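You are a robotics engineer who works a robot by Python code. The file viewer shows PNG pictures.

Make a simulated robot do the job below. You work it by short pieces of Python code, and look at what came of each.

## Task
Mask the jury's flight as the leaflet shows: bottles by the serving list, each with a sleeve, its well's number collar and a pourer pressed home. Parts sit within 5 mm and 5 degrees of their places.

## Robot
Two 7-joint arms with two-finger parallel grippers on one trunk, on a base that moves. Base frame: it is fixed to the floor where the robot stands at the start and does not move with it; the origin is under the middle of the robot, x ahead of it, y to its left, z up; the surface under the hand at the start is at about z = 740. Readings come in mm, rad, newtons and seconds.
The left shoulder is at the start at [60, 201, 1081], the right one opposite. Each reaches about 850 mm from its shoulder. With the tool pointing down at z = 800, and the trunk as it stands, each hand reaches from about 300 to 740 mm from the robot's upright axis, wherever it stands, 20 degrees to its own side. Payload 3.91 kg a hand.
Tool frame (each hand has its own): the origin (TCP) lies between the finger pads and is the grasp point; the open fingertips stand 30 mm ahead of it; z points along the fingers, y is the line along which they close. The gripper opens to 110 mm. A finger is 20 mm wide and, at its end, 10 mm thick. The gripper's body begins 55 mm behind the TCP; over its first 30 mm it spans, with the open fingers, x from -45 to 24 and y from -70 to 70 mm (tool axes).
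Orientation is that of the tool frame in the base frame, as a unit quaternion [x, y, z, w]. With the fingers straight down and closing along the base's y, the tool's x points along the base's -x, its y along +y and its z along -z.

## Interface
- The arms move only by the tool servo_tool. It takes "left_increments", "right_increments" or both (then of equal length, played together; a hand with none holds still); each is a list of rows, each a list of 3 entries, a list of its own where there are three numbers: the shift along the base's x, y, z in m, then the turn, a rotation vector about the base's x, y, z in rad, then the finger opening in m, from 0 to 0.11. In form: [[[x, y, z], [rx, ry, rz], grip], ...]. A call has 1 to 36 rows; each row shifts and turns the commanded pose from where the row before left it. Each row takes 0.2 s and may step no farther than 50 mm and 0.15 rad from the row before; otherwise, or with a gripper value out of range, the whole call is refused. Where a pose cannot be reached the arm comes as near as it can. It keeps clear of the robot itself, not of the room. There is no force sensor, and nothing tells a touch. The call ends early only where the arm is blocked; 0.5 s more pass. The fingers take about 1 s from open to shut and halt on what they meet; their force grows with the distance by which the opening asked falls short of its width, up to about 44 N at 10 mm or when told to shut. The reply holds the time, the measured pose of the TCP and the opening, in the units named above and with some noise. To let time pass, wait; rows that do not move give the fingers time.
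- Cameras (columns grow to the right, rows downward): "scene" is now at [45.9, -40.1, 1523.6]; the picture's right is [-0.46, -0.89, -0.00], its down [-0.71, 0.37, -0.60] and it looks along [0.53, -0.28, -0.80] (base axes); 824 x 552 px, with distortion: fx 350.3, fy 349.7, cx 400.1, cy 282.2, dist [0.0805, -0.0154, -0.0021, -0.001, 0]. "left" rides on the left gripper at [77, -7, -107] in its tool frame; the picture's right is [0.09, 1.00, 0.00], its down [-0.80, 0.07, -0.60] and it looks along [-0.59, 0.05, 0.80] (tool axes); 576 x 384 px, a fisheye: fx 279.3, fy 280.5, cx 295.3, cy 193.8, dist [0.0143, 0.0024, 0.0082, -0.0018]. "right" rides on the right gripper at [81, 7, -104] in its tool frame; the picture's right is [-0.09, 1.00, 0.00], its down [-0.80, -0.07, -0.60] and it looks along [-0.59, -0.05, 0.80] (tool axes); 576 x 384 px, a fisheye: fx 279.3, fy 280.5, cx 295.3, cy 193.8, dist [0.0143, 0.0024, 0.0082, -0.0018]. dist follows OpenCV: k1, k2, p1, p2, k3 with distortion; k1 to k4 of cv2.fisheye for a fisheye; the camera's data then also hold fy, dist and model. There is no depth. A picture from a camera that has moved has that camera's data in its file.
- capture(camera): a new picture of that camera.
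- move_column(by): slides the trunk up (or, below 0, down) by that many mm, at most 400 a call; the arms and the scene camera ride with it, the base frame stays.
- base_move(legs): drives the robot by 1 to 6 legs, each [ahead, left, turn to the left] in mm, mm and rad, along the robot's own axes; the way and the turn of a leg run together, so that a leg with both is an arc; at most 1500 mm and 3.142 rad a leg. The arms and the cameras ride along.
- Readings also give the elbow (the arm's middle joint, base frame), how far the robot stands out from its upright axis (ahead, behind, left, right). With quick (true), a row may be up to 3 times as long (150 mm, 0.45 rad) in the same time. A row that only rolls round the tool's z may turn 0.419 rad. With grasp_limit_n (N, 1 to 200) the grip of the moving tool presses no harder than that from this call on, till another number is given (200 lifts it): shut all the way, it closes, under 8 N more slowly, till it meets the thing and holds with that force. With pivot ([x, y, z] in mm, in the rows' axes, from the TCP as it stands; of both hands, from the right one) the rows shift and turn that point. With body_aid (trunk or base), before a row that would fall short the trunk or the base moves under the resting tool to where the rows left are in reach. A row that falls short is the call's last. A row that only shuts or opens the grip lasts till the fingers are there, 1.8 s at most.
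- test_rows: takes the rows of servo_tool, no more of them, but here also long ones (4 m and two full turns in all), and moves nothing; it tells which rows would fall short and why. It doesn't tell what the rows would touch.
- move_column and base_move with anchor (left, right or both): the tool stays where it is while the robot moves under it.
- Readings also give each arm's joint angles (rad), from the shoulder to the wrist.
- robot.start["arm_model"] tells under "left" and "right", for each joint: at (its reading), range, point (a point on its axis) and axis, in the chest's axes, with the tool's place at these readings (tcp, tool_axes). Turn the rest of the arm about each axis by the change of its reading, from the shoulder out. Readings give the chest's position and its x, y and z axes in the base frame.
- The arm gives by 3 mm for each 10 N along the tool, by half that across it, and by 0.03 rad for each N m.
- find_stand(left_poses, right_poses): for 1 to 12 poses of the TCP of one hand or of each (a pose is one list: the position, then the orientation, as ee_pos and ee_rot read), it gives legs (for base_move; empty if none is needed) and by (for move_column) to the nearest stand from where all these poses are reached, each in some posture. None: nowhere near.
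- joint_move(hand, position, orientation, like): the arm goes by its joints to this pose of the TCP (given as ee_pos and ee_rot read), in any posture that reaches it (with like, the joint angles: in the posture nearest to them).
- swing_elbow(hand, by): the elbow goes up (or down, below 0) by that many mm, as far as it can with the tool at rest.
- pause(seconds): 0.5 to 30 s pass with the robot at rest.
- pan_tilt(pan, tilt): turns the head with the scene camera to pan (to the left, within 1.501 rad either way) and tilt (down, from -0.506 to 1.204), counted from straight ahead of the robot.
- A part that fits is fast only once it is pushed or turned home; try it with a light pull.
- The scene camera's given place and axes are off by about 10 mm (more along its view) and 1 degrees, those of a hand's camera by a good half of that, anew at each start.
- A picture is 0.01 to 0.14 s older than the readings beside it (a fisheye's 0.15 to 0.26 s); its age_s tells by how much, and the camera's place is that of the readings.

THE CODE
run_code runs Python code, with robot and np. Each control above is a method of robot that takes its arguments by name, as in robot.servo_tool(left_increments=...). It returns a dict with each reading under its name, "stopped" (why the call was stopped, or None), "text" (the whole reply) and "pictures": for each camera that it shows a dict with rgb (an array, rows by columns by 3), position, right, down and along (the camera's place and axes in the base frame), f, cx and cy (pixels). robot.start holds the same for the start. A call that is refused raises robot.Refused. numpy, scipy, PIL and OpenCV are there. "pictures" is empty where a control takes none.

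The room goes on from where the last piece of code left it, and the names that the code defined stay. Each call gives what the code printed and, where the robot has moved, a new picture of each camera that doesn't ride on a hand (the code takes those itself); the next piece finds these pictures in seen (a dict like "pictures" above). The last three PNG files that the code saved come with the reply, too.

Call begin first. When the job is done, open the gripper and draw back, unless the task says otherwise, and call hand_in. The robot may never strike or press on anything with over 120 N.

Request:
begin()

```text
The code runs in /workdir/runs/start0.
clock: 0.0
left_ee_pos: [445.0, -19.5, 1096.1]
left_ee_rot: [0.0, 1.0, -0.001, -0.001]
left_width: 109.9
left_joint angles: [-0.698, 0.628, -0.099, 1.415, -0.234, 1.311, 0.696]
left_elbow: [213.1, 174.5, 1382.8]
right_ee_pos: [315.5, -407.9, 1111.9]
right_ee_rot: [0.0, 1.0, 0.001, -0.001]
right_width: 110.0
right_joint angles: [0.421, -0.096, 0.01, 1.806, -0.332, 1.3, -0.342]
right_elbow: [32.8, -302.7, 1402.6]
trunk travel left (down, up): [-525.0, 65.0]
robot x, y, heading: [-4.3, -0.8, -0.003]
stands out: [498.0, 287.0, 298.0, 476.0]
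chest position: [2.1, -0.8, 1080.6]
chest axes: [[1.0, 0.0, -0.0013], [0.0, 1.0, 0.0009], [0.0013, -0.0009, 1.0]]
head pan, tilt: [-0.482, 0.923]
at 0 s; pictures: scene
```

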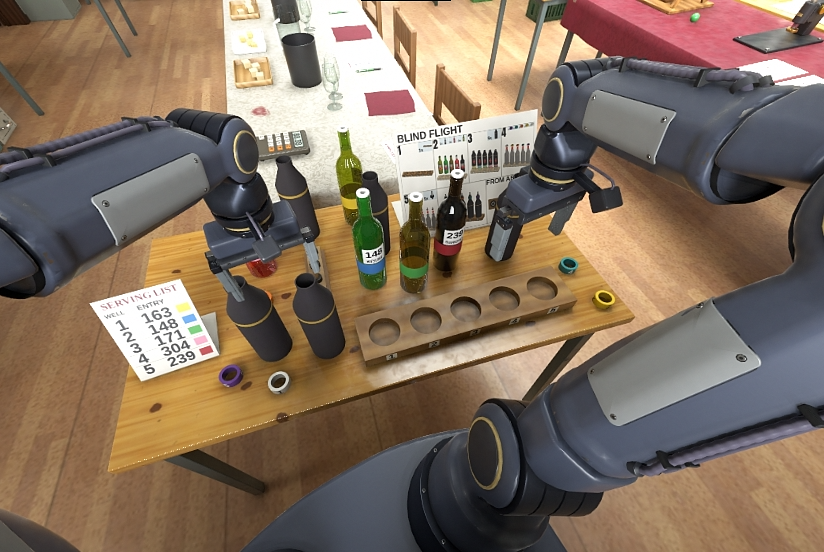

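```python
from PIL import Image
import cv2, json
print(robot.start.keys())
print({k:v for k,v in robot.start.items() if k not in ('pictures','text')})
def save(p,name,s=1):
    im=Image.fromarray(p['rgb'])
    if s!=1: im=im.resize((int(im.width*s),int(im.height*s)),Image.LANCZOS)
    im.save(name)
r=robot.capture(camera='left'); pl=r['pictures']['left']; save(pl,'l.png',2)
r=robot.capture(camera='right'); pr=r['pictures']['right']; save(pr,'r.png',2)
r=robot.capture(camera='scene'); ps=r['pictures']['scene']; save(ps,'s.png',2)
print({k:v for k,v in pl.items() if k!='rgb'})
print({k:v for k,v in ps.items() if k!='rgb'})
print(r['text'])
```

```text
dict_keys(['stopped', 'text', 'clock', 'left_ee_pos', 'left_ee_rot', 'left_width', 'left_joint angles', 'left_elbow', 'right_ee_pos', 'right_ee_rot', 'right_width', 'right_joint angles', 'right_elbow', 'trunk travel left (down, up)', 'robot x, y, heading', 'stands out', 'chest position', 'chest axes', 'head pan, tilt', 'pictures', 'arm_model'])
{'stopped': None, 'clock': 0.0, 'left_ee_pos': [445.0, -19.5, 1096.1], 'left_ee_rot': [0.0, 1.0, -0.001, -0.001], 'left_width': 109.9, 'left_joint angles': [-0.698, 0.628, -0.099, 1.415, -0.234, 1.311, 0.696], 'left_elbow': [213.1, 174.5, 1382.8], 'right_ee_pos': [315.5, -407.9, 1111.9], 'right_ee_rot': [0.0, 1.0, 0.001, -0.001], 'right_width': 110.0, 'right_joint angles': [0.421, -0.096, 0.01, 1.806, -0.332, 1.3, -0.342], 'right_elbow': [32.8, -302.7, 1402.6], 'trunk travel left (down, up)': [-525.0, 65.0], 'robot x, y, heading': [-4.3, -0.8, -0.003], 'stands out': [498.0, 287.0, 298.0, 476.0], 'chest position': [2.1, -0.8, 1080.6], 'chest axes': [[1.0, 0.0, -0.0013], [0.0, 1.0, 0.0009], [0.0013, -0.0009, 1.0]], 'head pan, tilt': [-0.482, 0.923], 'arm_model': {'left': {'at': [-0.69726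, 0.62832, -0.09913, 1.41633, -0.23457, 1.31092, 0.69569], 'range': [[-2.25147, 2.25147], [-1.46608, 2.05949], [-2.56563, 2.56563], [0.03491, 2.6529], [-2.86234, 2.86234], [-2.00713, 2.00713], [-3.00197, 3.00197]], 'point': [[58.7, 147.1, -151.0], [58.5, 202.4, 0.1], [104.1, 194.7, 90.4], [210.4, 176.6, 301.0], [284.5, 114.8, 275.5], [442.0, -16.7, 221.4], [442.1, -16.8, 151.4]], 'axis': [[-0.0013, 0.3438, 0.9391], [0.6425, 0.7198, -0.2627], [-0.4493, 0.0763, -0.8901], [0.5779, 0.7846, -0.2245], [-0.7423, 0.6197, 0.2549], [0.6409, 0.7676, 0.0003], [-0.0018, 0.0011, 1.0]], 'slides': [False, False, False, False, False, False, False], 'tcp': [442.4, -16.9, 16.4], 'tool_axes': [[-1.0, 0.0, -0.0018], [0.0, 1.0, -0.0011], [0.0018, -0.0011, -1.0]]}, 'right': {'at': [0.42132, -0.09547, 0.01117, 1.80624, -0.33074, 1.30062, -0.34208], 'range': [[-2.25147, 2.25147], [-1.46608, 2.05949], [-2.56563, 2.56563], [0.03491, 2.6529], [-2.86234, 2.86234], [-2.00713, 2.00713], [-3.00197, 3.00197]], 'point': [[58.7, -145.4, -150.7], [58.5, -200.4, 0.5], [49.6, -231.2, 96.7], [28.7, -303.1, 321.1], [119.4, -335.4, 294.7], [312.1, -404.1, 238.4], [312.2, -404.1, 168.4]], 'axis': [[0.0013, 0.342, -0.9397], [0.4086, 0.8575, 0.3127], [-0.0882, -0.3039, 0.9486], [0.3985, 0.862, 0.3132], [0.9083, -0.3236, -0.2651], [0.3356, 0.942, 0.0], [0.0018, -0.0006, -1.0]], 'slides': [False, False, False, False, False, False, False], 'tcp': [312.5, -404.2, 33.4], 'tool_axes': [[-1.0, 0.0001, -0.0018], [0.0001, 1.0, -0.0006], [0.0018, -0.0006, -1.0]]}}}
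{'position': array([ 368.4,  -26.6, 1202.3]), 'right': array([-0.0885,  0.9961,  0.0013]), 'down': array([0.8016, 0.0705, 0.5936]), 'along': array([ 0.5912,  0.0535, -0.8047]), 'f': 279.3, 'cx': 295.3, 'cy': 193.8, 'fy': 280.5, 'dist': array([ 0.0143,  0.0024,  0.0082, -0.0018]), 'model': 'fisheye', 'age_s': 0.203}
{'position': array([  45.9,  -40.1, 1523.6]), 'right': array([-4.636e-01, -8.861e-01, -2.000e-04]), 'down': array([-0.7072,  0.3701, -0.6024]), 'along': array([ 0.5339, -0.2791, -0.7982]), 'f': 350.3, 'cx': 400.1, 'cy': 282.2, 'fy': 349.7, 'dist': array([ 0.0805, -0.0154, -0.0021, -0.001 ,  0.    ]), 'model': 'radial', 'age_s': 0.046}
taken
at 0 s; pictures: l.png, r.png, s.png
```

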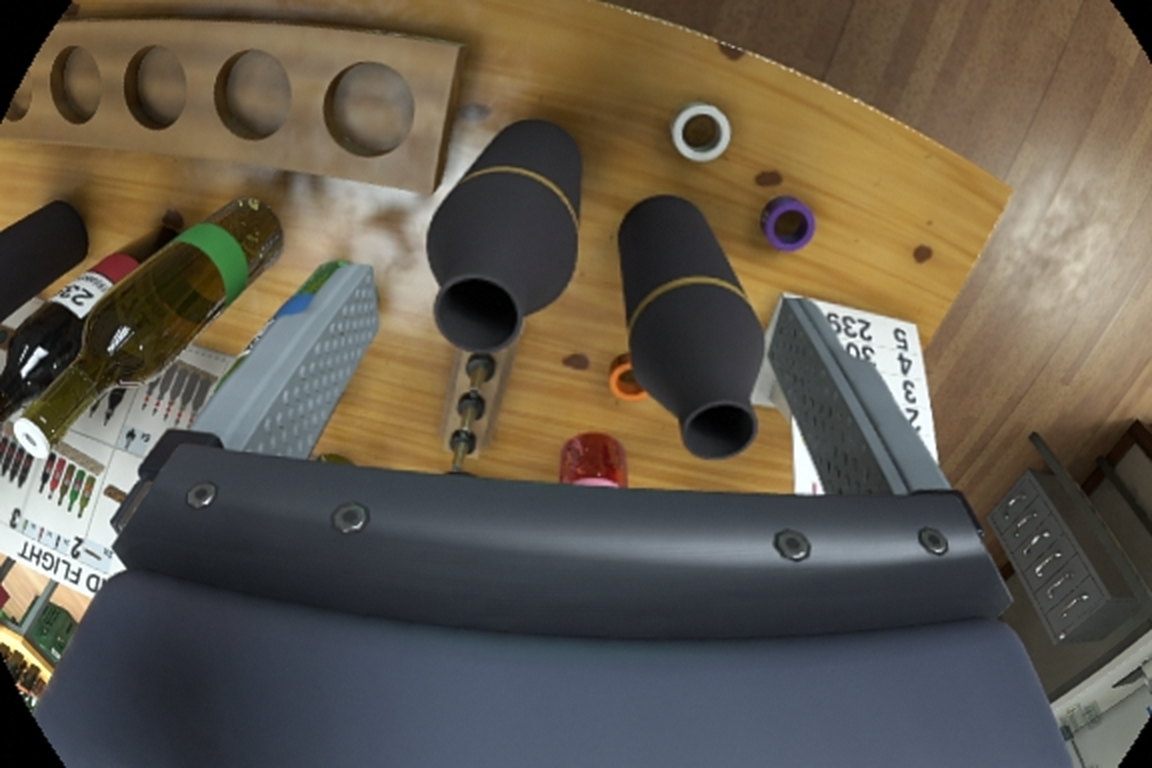

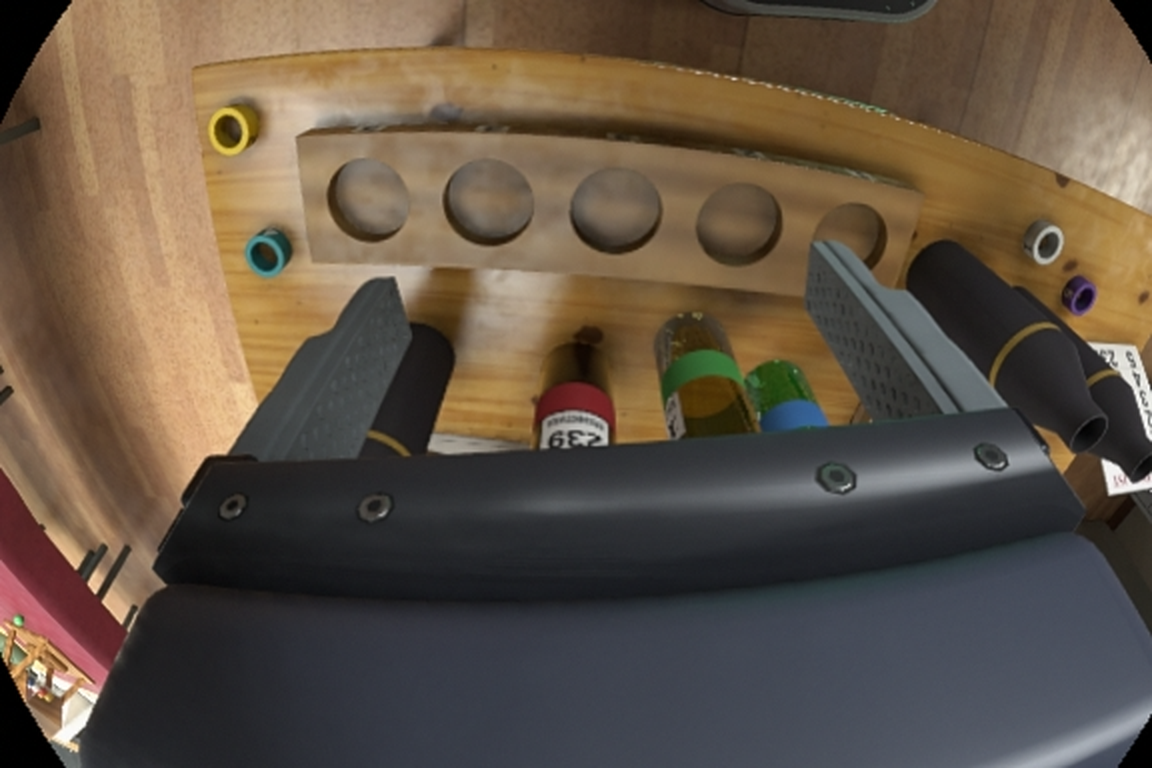

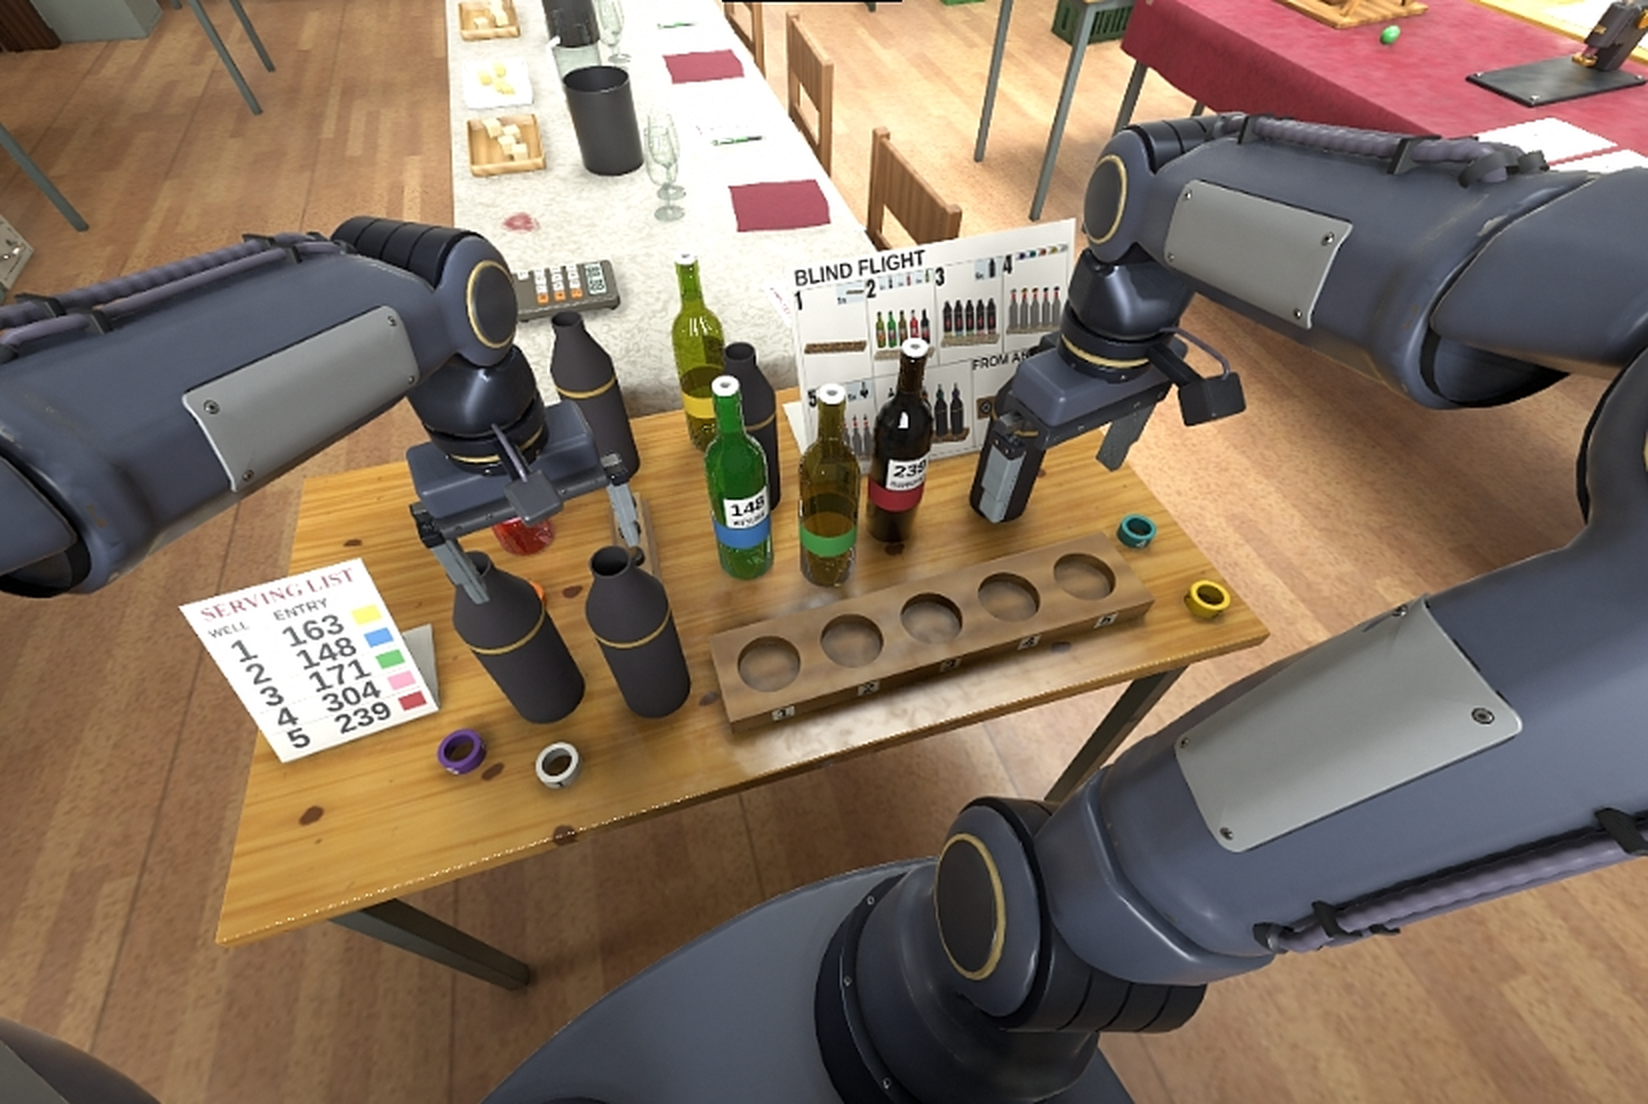

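```python
from scipy.spatial.transform import Rotation as Rot
np.set_printoptions(precision=1,suppress=True,linewidth=160)
def Kof(p): return np.array([[p['f'],0,p['cx']],[0,p.get('fy',p['f']),p['cy']],[0,0,1.]])
def Rof(p): return np.stack([p['right'],p['down'],p['along']],1)
def ray(p,uv):
    uv=np.array(uv,float).reshape(-1,1,2)
    if p['model']=='fisheye':
        n=cv2.fisheye.undistortPoints(uv,Kof(p),np.array(p['dist'],float)).reshape(-1,2)
    else:
        n=cv2.undistortPointsIter(uv,Kof(p),np.array(p['dist'],float),None,None,(3,100,1e-9)).reshape(-1,2)
    d=np.c_[n,np.ones(len(n))]@Rof(p).T
    d/=np.linalg.norm(d,axis=1,keepdims=True)
    return d if len(d)>1 else d[0]
def onz(p,uv,z):
    d=ray(p,uv); o=np.array(p['position'],float)
    if d.ndim==1: return o+d*(z-o[2])/d[2]
    return o+d*((z-o[2])/d[:,2])[:,None]
def proj(p,X):
    X=np.array(X,float).reshape(-1,3)
    c=(X-p['position'])@Rof(p)
    if p['model']=='fisheye':
        r=np.hypot(c[:,0],c[:,1]); th=np.arctan2(r,c[:,2]); k=p['dist']
        td=th*(1+k[0]*th**2+k[1]*th**4+k[2]*th**6+k[3]*th**8)
        s=td/np.maximum(r,1e-9)
        uv=np.c_[p['f']*s*c[:,0]+p['cx'],p['fy']*s*c[:,1]+p['cy']]
    else:
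        uv=cv2.projectPoints(c,np.zeros(3),np.zeros(3),Kof(p),np.array(p['dist'],float))[0].reshape(-1,2)
    return uv if len(uv)>1 else uv[0]
def tri(obs):
    A=np.zeros((3,3));b=np.zeros(3)
    for p,uv in obs:
        d=ray(p,uv);M=np.eye(3)-np.outer(d,d);A+=M;b+=M@p['position']
    X=np.linalg.solve(A,b)
    return X,[np.round(proj(p,X)-uv,1) for p,uv in obs]
def crop(p,box,name,s=4):
    im=Image.fromarray(p['rgb']).crop(box); im=im.resize((im.width*s,im.height*s),Image.LANCZOS); im.save(name)
ps0,pl0,pr0=ps,pl,pr
for n,uv in dict(tabFL=(218,943),tabFR=(1270,635),tabBL=(303,480),purple=(461,752),white=(557,767),teal=(1137,532),yellow=(1208,600)).items():
    print(n,onz(ps,np.array(uv)/2,745))
for n,a,b in [('w1',(768,663),(850,240)),('w2',(851,640),(738,224)),('w3',(931,618),(615,210)),('w4',(1008,596),(488,201)),('w5',(1084,576),(368,199)),('white',(557,763),(1045,243)),('teal',(1137,528),(267,255)),('yel',(1208,596),(231,131))]:
    print(n,tri([(ps,np.array(a)/2),(pr,np.array(b)/2)]))
for n,a,b in [('w1',(768,663),(368,108)),('w2',(851,640),(252,94)),('white',(557,763),(701,131)),('sl',(612,561),(477,313)),('bot',(832,392),(31,436))]:
    print(n,tri([(ps,np.array(a)/2),(pl,np.array(b)/2)]))
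crop(ps,(380,100,550,250),'a.png',7)
```

```text
tabFL [421.8 386.  745. ]
tabFR [ 193. -784.  745.]
tabBL [1042.5  263.6  745. ]
purple [507.7 153.4 745. ]
white [439.3  63.9 745. ]
teal [ 395.7 -762.   745. ]
yellow [ 266.1 -758.6  745. ]
w1 (array([ 413.8, -193. ,  799.9]), [array([1.1, 1.8]), array([0.5, 2.9])])
w2 (array([ 396. , -294. ,  801.4]), [array([1. , 1.4]), array([0.6, 2.5])])
w3 (array([ 374.6, -391.6,  810.5]), [array([0.9, 1. ]), array([0.7, 2.1])])
w4 (array([ 351.9, -482.9,  826.5]), [array([0.8, 0.7]), array([0.7, 1.5])])
w5 (array([ 328.7, -566.9,  845.1]), [array([-0.2, -0.1]), array([-0.2, -0.3])])
white (array([422.7,  57.8, 776.4]), [array([1. , 1.9]), array([0.3, 2.2])])
teal (array([ 348.6, -653.6,  865.1]), [array([-1.1, -0.4]), array([-1.2, -1.1])])
yel (array([ 252.8, -689.9,  817.2]), [array([-3.1,  0.1]), array([-3.4, -1.2])])
w1 (array([ 434.6, -197.5,  767.5]), [array([-0.6,  0.8]), array([-1.4,  0.7])])
w2 (array([ 416.5, -304.6,  765.5]), [array([-0.3,  0.8]), array([-1.1,  0.8])])
white (array([437.5,  63.9, 759.4]), [array([-1.6,  0.2]), array([-1.9, -0.8])])
sl (array([493.5, -68.5, 983.4]), [array([-0.6,  0.8]), array([-1.9,  1. ])])
bot (array([ 552.5, -343.2, 1041.5]), [array([0.2, 0.6]), array([-0.1,  1. ])])
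at 0 s; pictures: a.png
```

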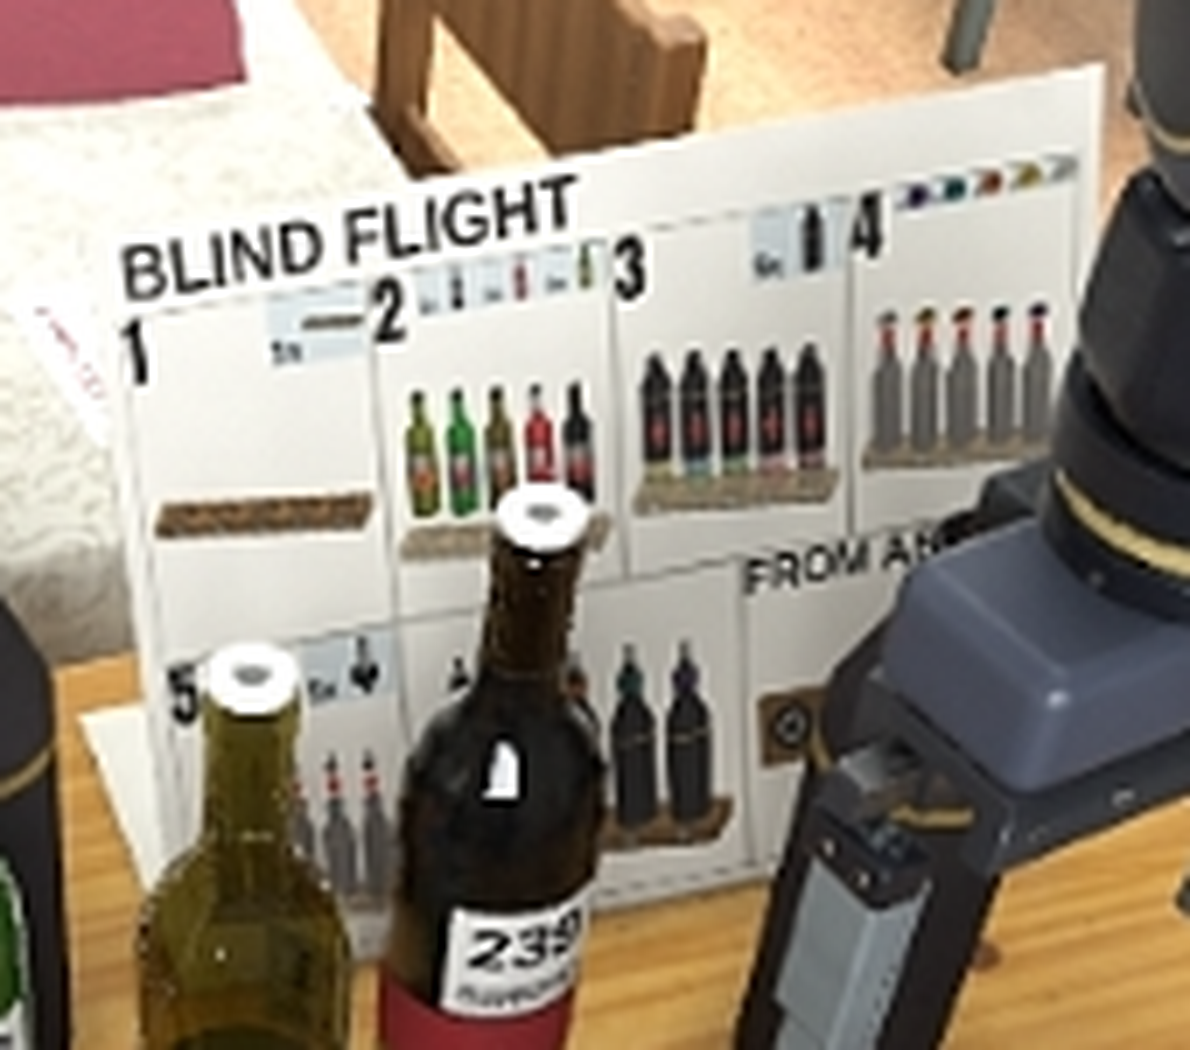

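```python
S=dict(robot.start)
G={'left':0.11,'right':0.11}
def upd(r):
    for k,v in r.items():
        if k not in('pictures',): S[k]=v
    if r.get('stopped'): print('STOPPED',r['stopped'])
    return r
def pos(h): return np.array(S[h+'_ee_pos'],float)
def rot(h): return Rot.from_quat(S[h+'_ee_rot'])
def rows_to(p0,R0,p1,R1,g,step=40,rstep=0.12):
    d=(np.array(p1,float)-p0); rv=(R1*R0.inv()).as_rotvec()
    n=int(max(1,np.ceil(np.linalg.norm(d)/step),np.ceil(np.linalg.norm(rv)/rstep)))
    return [[list(map(float,d/n/1000)),list(map(float,rv/n)),float(g)] for i in range(n)]
def path(h,wps,step=40,rstep=0.12,g=None):
    p,R=pos(h),rot(h); rows=[]
    for w in wps:
        p1=np.array(w[0],float) if w[0] is not None else p; R1=w[1] if w[1] is not None else R
        rows+=rows_to(p,R,p1,R1,G[h] if g is None else g,step,rstep); p,R=p1,R1
    return rows
def st(h):
    print(h,'pos',pos(h),'z',np.round(rot(h).as_matrix()[:,2],3).tolist(),'x',np.round(rot(h).as_matrix()[:,0],3).tolist(),'w',S[h+'_width'],'q',S[h+'_joint angles'],'elb',S[h+'_elbow'])
def test(h,wps):
    r=robot.test_rows(**{h+'_increments':path(h,wps,1e9,1e9)}); print(r['text']); return r
DOWN=Rot.from_quat([0,1,0,0])
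r=test('left',[([445,-19.5,1200],DOWN),([400,350,1200],DOWN)])
r=test('right',[([315,-408,1200],DOWN),([150,-650,1200],DOWN)])
print(r.keys())
```

```text
every row is in reach
every row is in reach
dict_keys(['stopped', 'text', 'every row is in reach', 'pictures'])
at 0 s; pictures: scene
```

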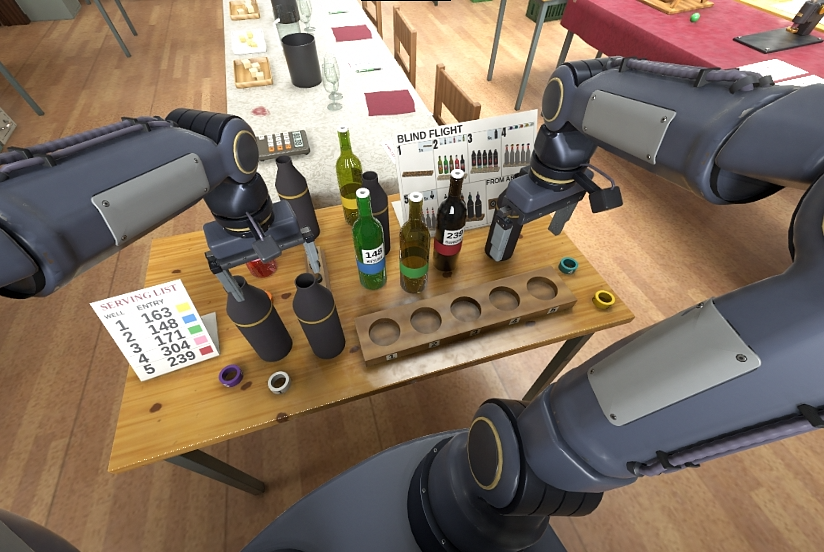

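```python
def go(h,wps,step=40,rstep=0.12,g=None,**kw):
    if g is not None: G[h]=g
    rows=path(h,wps,step,rstep)
    for i in range(0,len(rows),36):
        r=upd(robot.servo_tool(**{h+'_increments':rows[i:i+36]},**kw))
        if r.get('stopped'): print(r['text']); break
    return r
PICS={}
def cap(c,name=None,s=2,key=None):
    p=robot.capture(camera=c)['pictures'][c]
    if c!='scene': p['tcp']=pos(c); p['R']=rot(c)
    p['cam']=c
    if name: save(p,name+'.png',s)
    if key or name: PICS[key or name]=p
    return p
r=go('left',[([445,-19.5,1200],DOWN)]); print(r['text'])
cap('left','l1')
r=go('left',[([400,350,1200],DOWN)])
r=go('right',[([315,-408,1200],DOWN)])
cap('right','r1')
r=go('right',[([150,-650,1200],DOWN)])
st('left');st('right')
cap('scene','s1');
```

```text
clock: 1.7
left_ee_pos: [447.4, -18.9, 1199.2]
left_ee_rot: [0.0, 1.0, 0.0, -0.001]
left_width: 109.9
left_joint angles: [-0.738, 0.599, -0.087, 1.133, -0.225, 1.628, 0.672]
left_elbow: [202.1, 177.4, 1384.9]
right_ee_pos: [315.7, -407.6, 1111.9]
right_ee_rot: [0.0, 1.0, 0.001, -0.001]
right_width: 110.0
right_joint angles: [0.421, -0.094, 0.012, 1.805, -0.33, 1.302, -0.342]
right_elbow: [31.7, -304.5, 1402.9]
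left joints allow a turn about the tool's z of: [4.014, -3.142]
trunk travel left (down, up): [-525.0, 65.0]
robot x, y, heading: [-4.3, -0.8, -0.003]
stands out: [499.0, 287.0, 298.0, 476.0]
chest position: [2.0, -0.8, 1080.6]
chest axes: [[1.0, 0.0, -0.0013], [0.0, 1.0, 0.0009], [0.0013, -0.0009, 1.0]]
head pan, tilt: [-0.482, 0.923]
left pos [ 397.2  351.5 1201.6] z [0.002, 0.004, -1.0] x [-1.0, 0.002, -0.002] w 109.9 q [-0.227, 0.077, -0.344, 1.431, -0.325, 1.59, -0.131] elb [85.8, 308.5, 1398.4]
right pos [ 148.8 -649.4 1200.7] z [0.004, 0.0, -1.0] x [-1.0, -0.002, -0.004] w 110.0 q [0.808, 0.115, -0.581, 1.07, 0.002, 1.63, -1.377] elb [87.5, -342.8, 1383.2]
at 8 s; pictures: scene, l1.png, r1.png, s1.png
```

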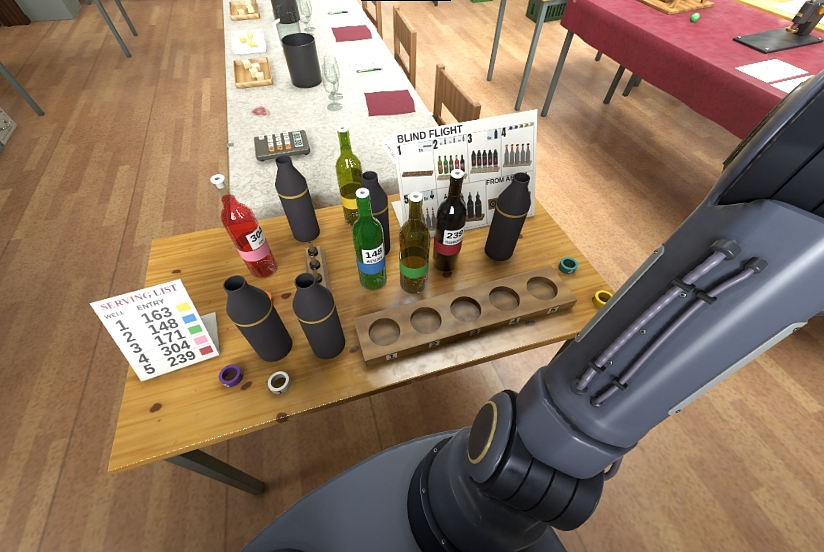

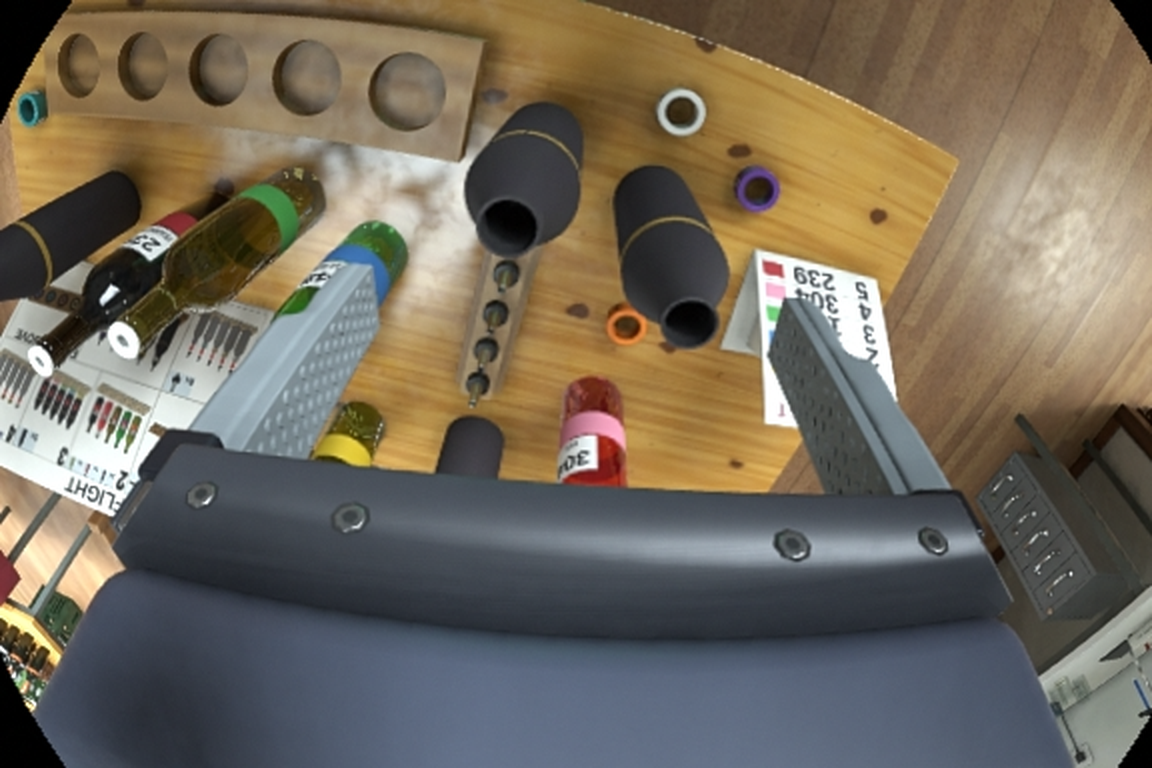

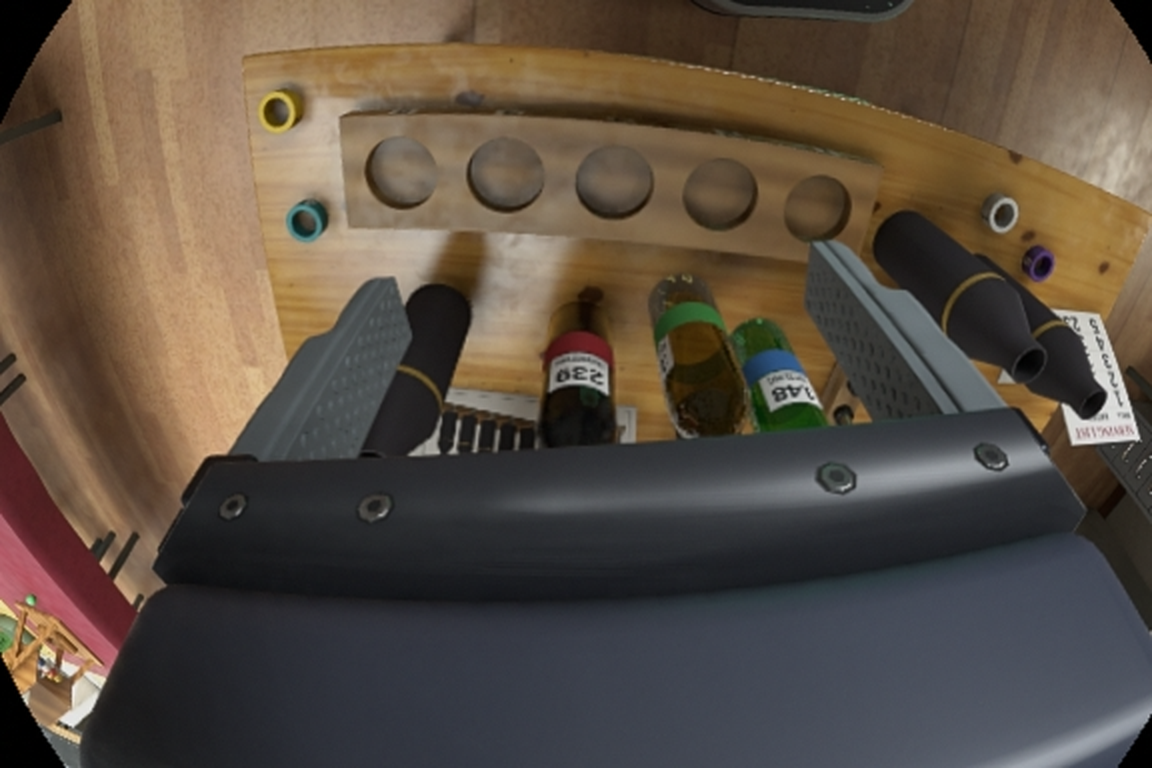

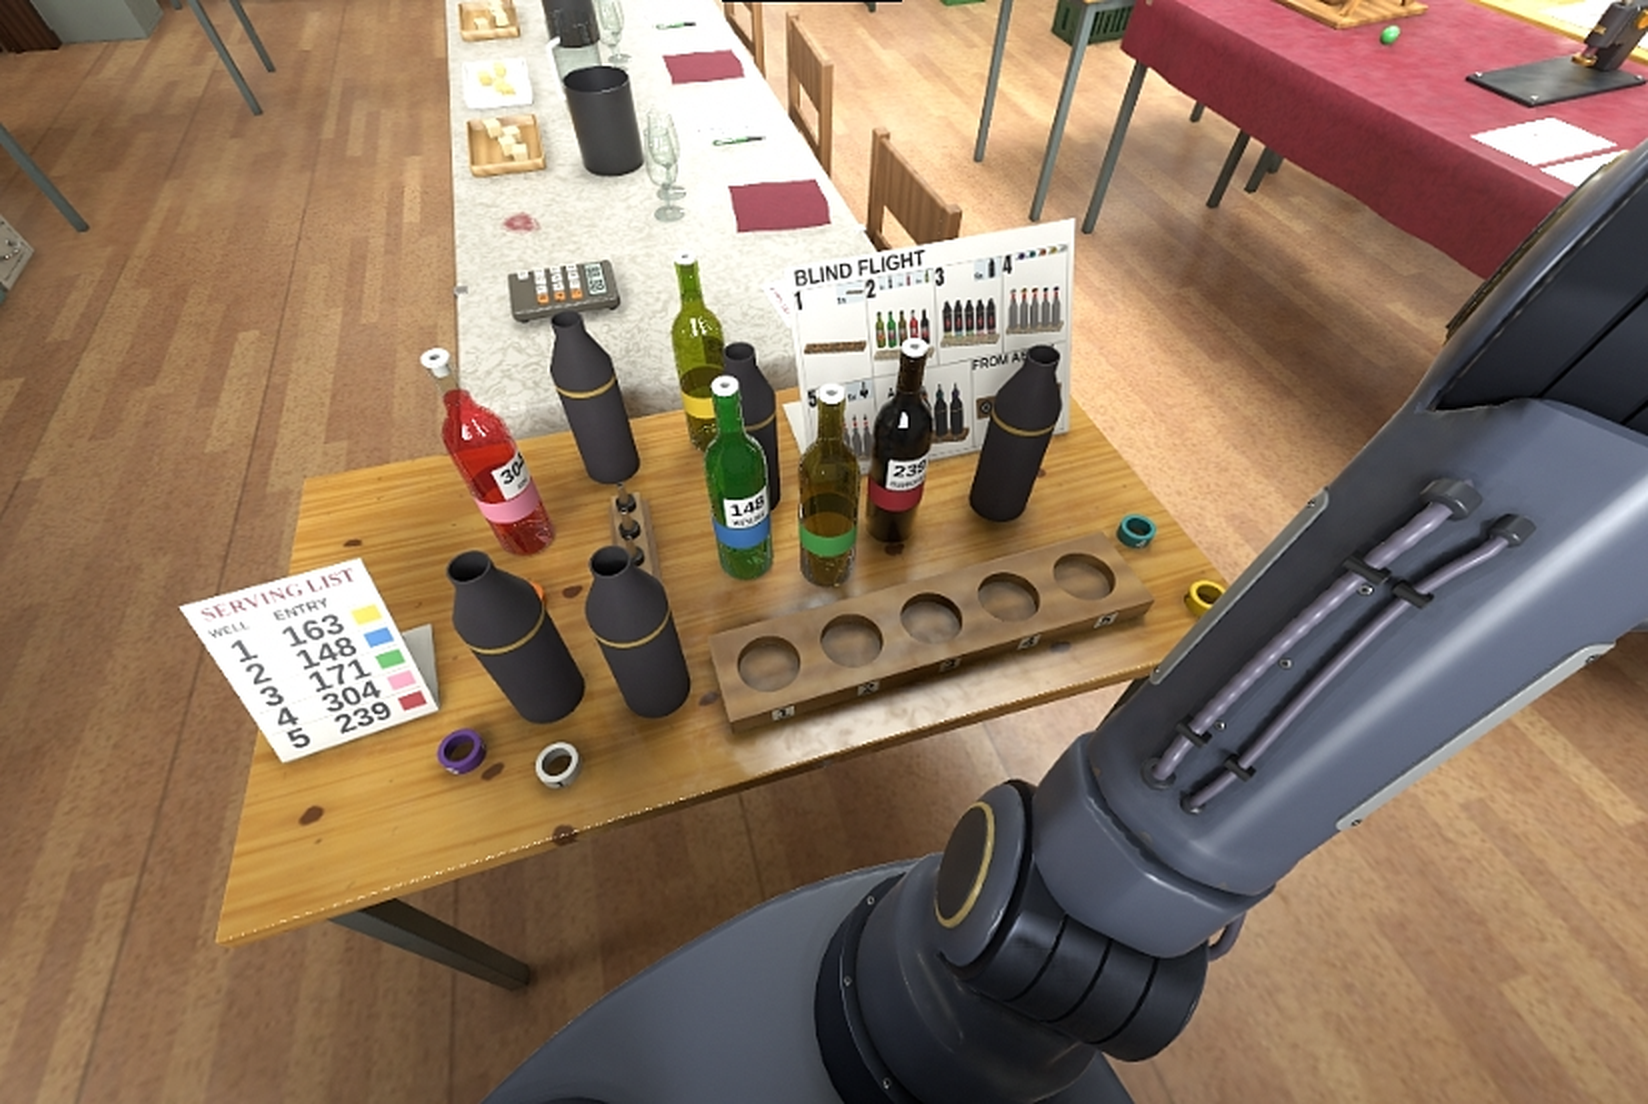

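```python
s1,l1,r1=PICS['s1'],PICS['l1'],PICS['r1']
h=lambda *a: np.array(a,float)/2
for n,uv in dict(b304=(435,356),b163=(685,258),b148=(726,384),b171=(832,391),b239=(915,346)).items(): print(n,onz(s1,h(*uv),1040))
for n,uv in dict(sA=(470,567),sB=(612,561),sC=(566,318),sD=(740,351),sE=(1043,354)).items(): print(n,onz(s1,h(*uv),981))
print('leaf BR',onz(s1,h(1069,433),740),'leaf B mid',onz(s1,h(950,457),740), onz(s1,h(865,472),740))
print(tri([(s1,h(915,346)),(l1,h(40,360))]),tri([(s1,h(832,391)),(l1,h(122,339))]))
print(tri([(s1,h(470,567)),(l1,h(690,322)),(r1,h(1092,402))]),tri([(s1,h(612,561)),(l1,h(507,226)),(r1,h(1028,364))]))
for a,b,c in [((768,663),(408,91),(817,208)),((851,640),(307,77),(720,193)),((931,618),(218,69),(614,181)),((1008,596),(142,66),(506,174)),((1084,576),(79,65),(401,172))]:
    print(tri([(s1,h(*a)),(l1,h(*b)),(r1,h(*c))]))
for uv in [(480,384),(486,349),(495,313),(505,274)]: print('pourer',onz(l1,h(*uv),790))
print('orange',onz(l1,h(627,325),760))
```

```text
b304 [ 800.7    8.9 1040. ]
b163 [ 864.7 -305.  1040. ]
b148 [ 619.3 -250.9 1040. ]
b171 [ 557.2 -345.5 1040. ]
b239 [ 580.7 -464.6 1040. ]
sA [551.1  50.  981. ]
sB [496.6 -70.2 981. ]
sC [ 901.1 -147.1  981. ]
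sD [ 739.1 -318.1  981. ]
sE [ 557.5 -644.8  981. ]
leaf BR [ 604.  -819.8  740. ] leaf B mid [ 648.6 -621.7  740. ] [ 682.9 -486.8  740. ]
(array([ 575.8, -461.1, 1041.5]), [array([-0. ,  1.1]), array([-0.6,  1.2])]) (array([ 549.6, -340.9, 1043.9]), [array([-0.1,  1.3]), array([-0.9,  1.6])])
(array([ 525.4,   49. , 1004.7]), [array([-1.2,  2. ]), array([-0.8, -5.7]), array([-0.6,  5. ])]) (array([ 474.1,  -64.9, 1003.7]), [array([-1.5,  2.2]), array([-1.4, -5.5]), array([-1.1,  5.4])])
(array([ 423.3, -189.9,  785.2]), [array([-1.6,  2.1]), array([-1.6, -3.8]), array([-1.1,  4.7])])
(array([ 405.1, -292.8,  785.3]), [array([-1.7,  2.1]), array([-1.6, -3.5]), array([-1.3,  4.7])])
(array([ 386.5, -395.4,  786. ]), [array([-2. ,  2.1]), array([-1.6, -3.3]), array([-1.6,  4.7])])
(array([ 368.7, -497. ,  787.8]), [array([-2.5,  2.3]), array([-1.7, -3.2]), array([-2. ,  4.7])])
(array([ 351. , -601.6,  784.2]), [array([-3.3,  2.5]), array([-1.8, -2.7]), array([-2.6,  4.3])])
pourer [ 752.3 -119.   790. ]
pourer [ 703.9 -111.   790. ]
pourer [ 658.  -100.7  790. ]
pourer [611.9 -90.5 790. ]
orange [678.   43.7 760. ]
at 8 s; pictures: none, as the robot has not moved
```

```python
def ori(yaw=0,tilt=0,roll=0):
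    # yaw about base z (deg), tilt forward from straight down (deg), roll about tool z (deg)
    return Rot.from_euler('z',yaw,degrees=True)*Rot.from_euler('y',-tilt,degrees=True)*DOWN*Rot.from_euler('z',roll,degrees=True)
wp=[([400,-600,1200],ori(-13,15)),([620,-620,1110],ori(-13,25))]
test('right',wp)
r=go('right',wp); st('right')
p=cap('right','r2')
Image.fromarray(p['rgb'][::-1,::-1]).crop((100,130,476,384)).resize((376*4,254*4),Image.LANCZOS).save('a.png')
```

```text
right hand would fall short: row 2 (row 2: joint 4 at its end (1 is at the shoulder); short by 11.0 mm and 0.0 rad; the last pose is in reach with the trunk moved by 50.0 mm; with body_aid the robot looks for a place from which the rows are in reach)
right pos [ 611.5 -619.7 1113.1] z [0.41, -0.096, -0.907] x [-0.883, 0.207, -0.421] w 110.0 q [0.56, 0.99, -0.288, 0.056, 0.164, 1.494, -0.45] elb [297.5, -407.4, 1202.1]
at 11 s; pictures: scene, r2.png, a.png
```

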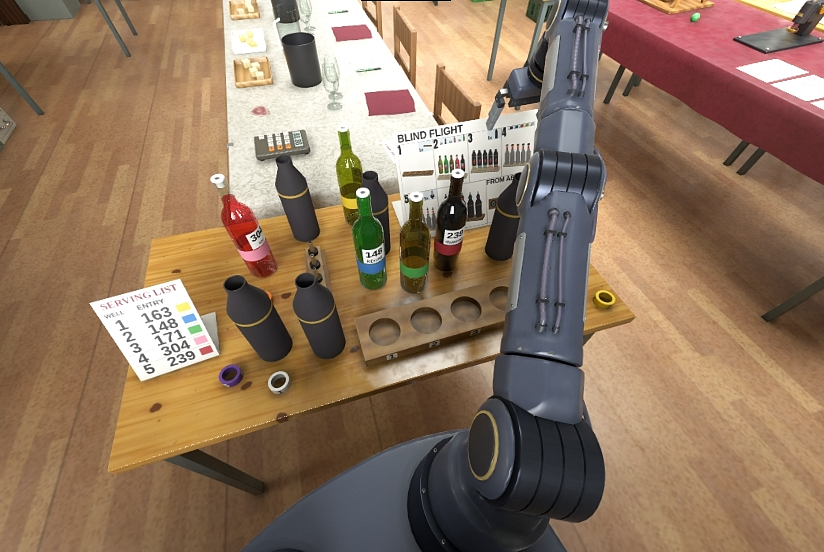

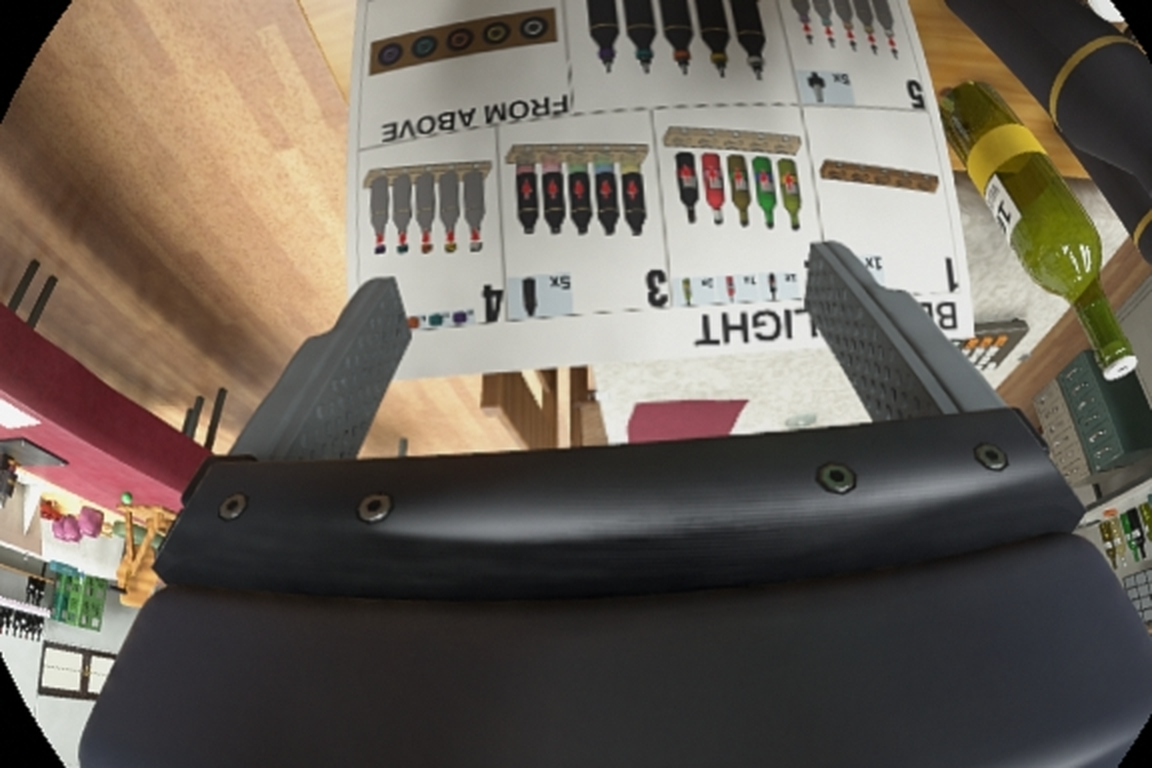

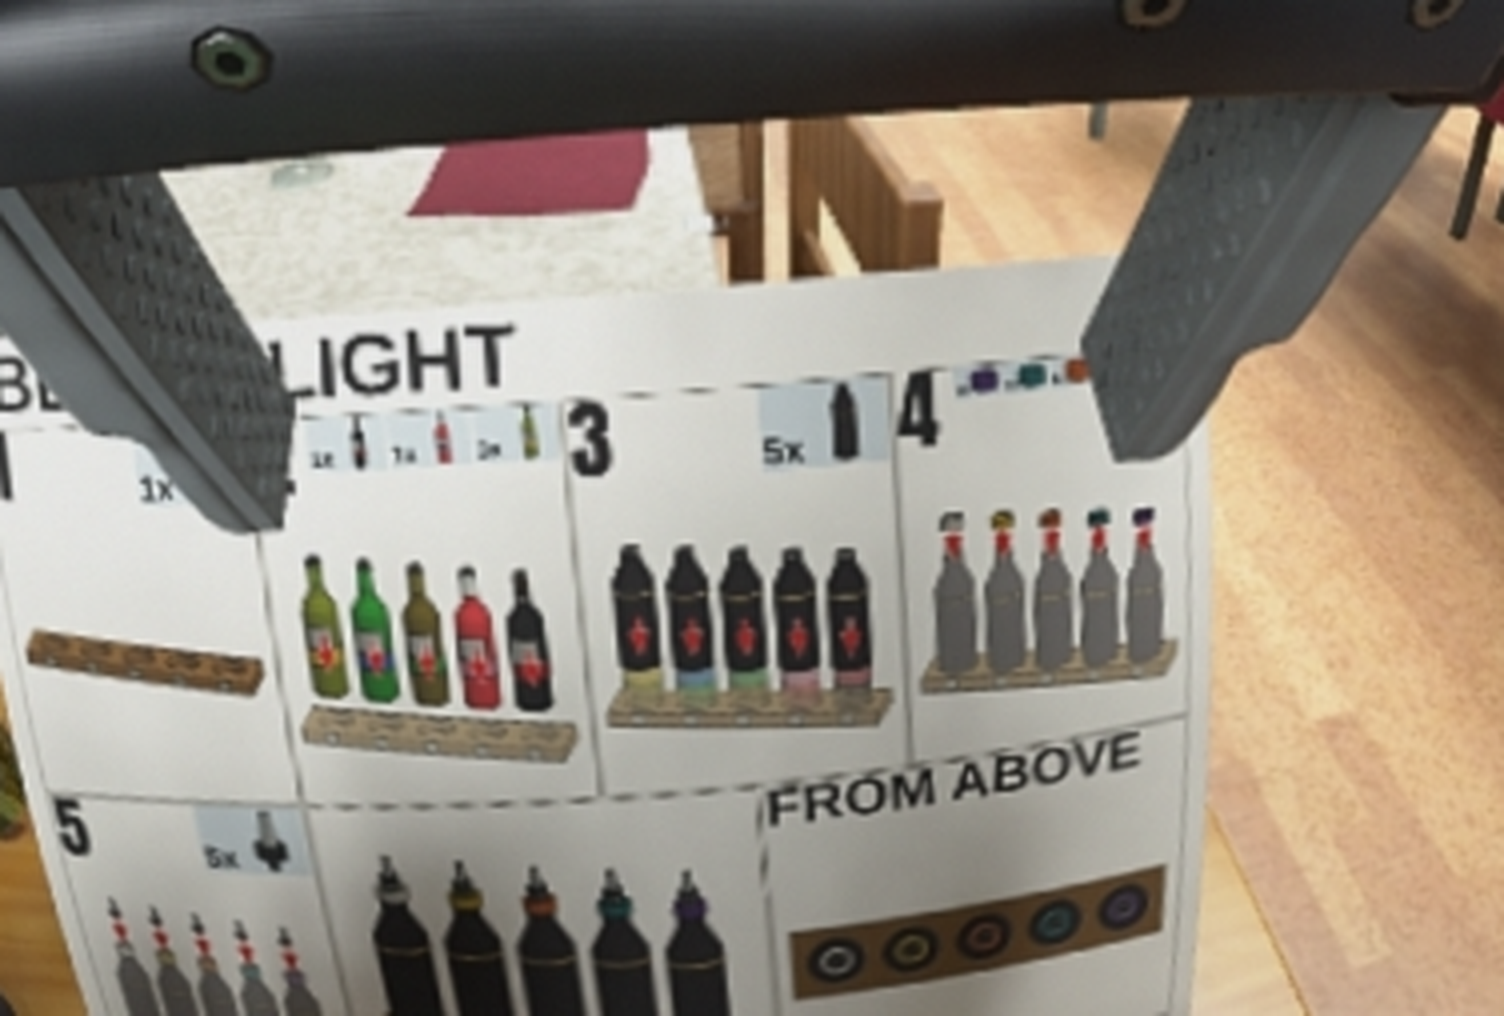

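```python
def reach(h,wps):
    r=robot.test_rows(**{h+'_increments':path(h,wps,1e9,1e9)})
    ok='every row is in reach' in r['text']
    if not ok: print(r['text'])
    return ok
def gos(h,wps,**kw):
    assert reach(h,wps),'not in reach'
    return go(h,wps,**kw)
def virt(p,center,fov=30,size=900,up=(0,0,1)):
    # rectified pinhole view aimed at a point
    a=np.array(center,float)-p['position']; a/=np.linalg.norm(a)
    rt=np.cross(a,np.array(up,float)); rt/=np.linalg.norm(rt); dn=np.cross(a,rt)
    f=size/2/np.tan(np.radians(fov/2)); u,v=np.meshgrid(np.arange(size)-size/2+.5,np.arange(size)-size/2+.5)
    D=a*f+u[...,None]*rt+v[...,None]*dn
    uv=proj(p,D.reshape(-1,3)+p['position']).reshape(size,size,2).astype(np.float32)
    img=cv2.remap(p['rgb'],uv[...,0],uv[...,1],cv2.INTER_CUBIC)
    return dict(rgb=img,position=p['position'],right=rt,down=dn,along=a,f=f,fy=f,cx=size/2-.5,cy=size/2-.5,dist=np.zeros(5),model='radial')
gos('right',[([560,-590,1060+20],ori(-13,12))]); st('right')
p=cap('right',key='r3')
save(virt(p,[680,-640,850],70,1200),'a.png')
save(p,'r3.png',2)
```

```text
right pos [ 556.2 -588.4 1080.7] z [0.2, -0.051, -0.978] x [-0.953, 0.222, -0.207] w 110.0 q [0.445, 0.766, -0.36, 0.585, 0.066, 1.407, -0.459] elb [274.2, -378.2, 1273.0]
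at 13 s; pictures: scene, a.png, r3.png
```

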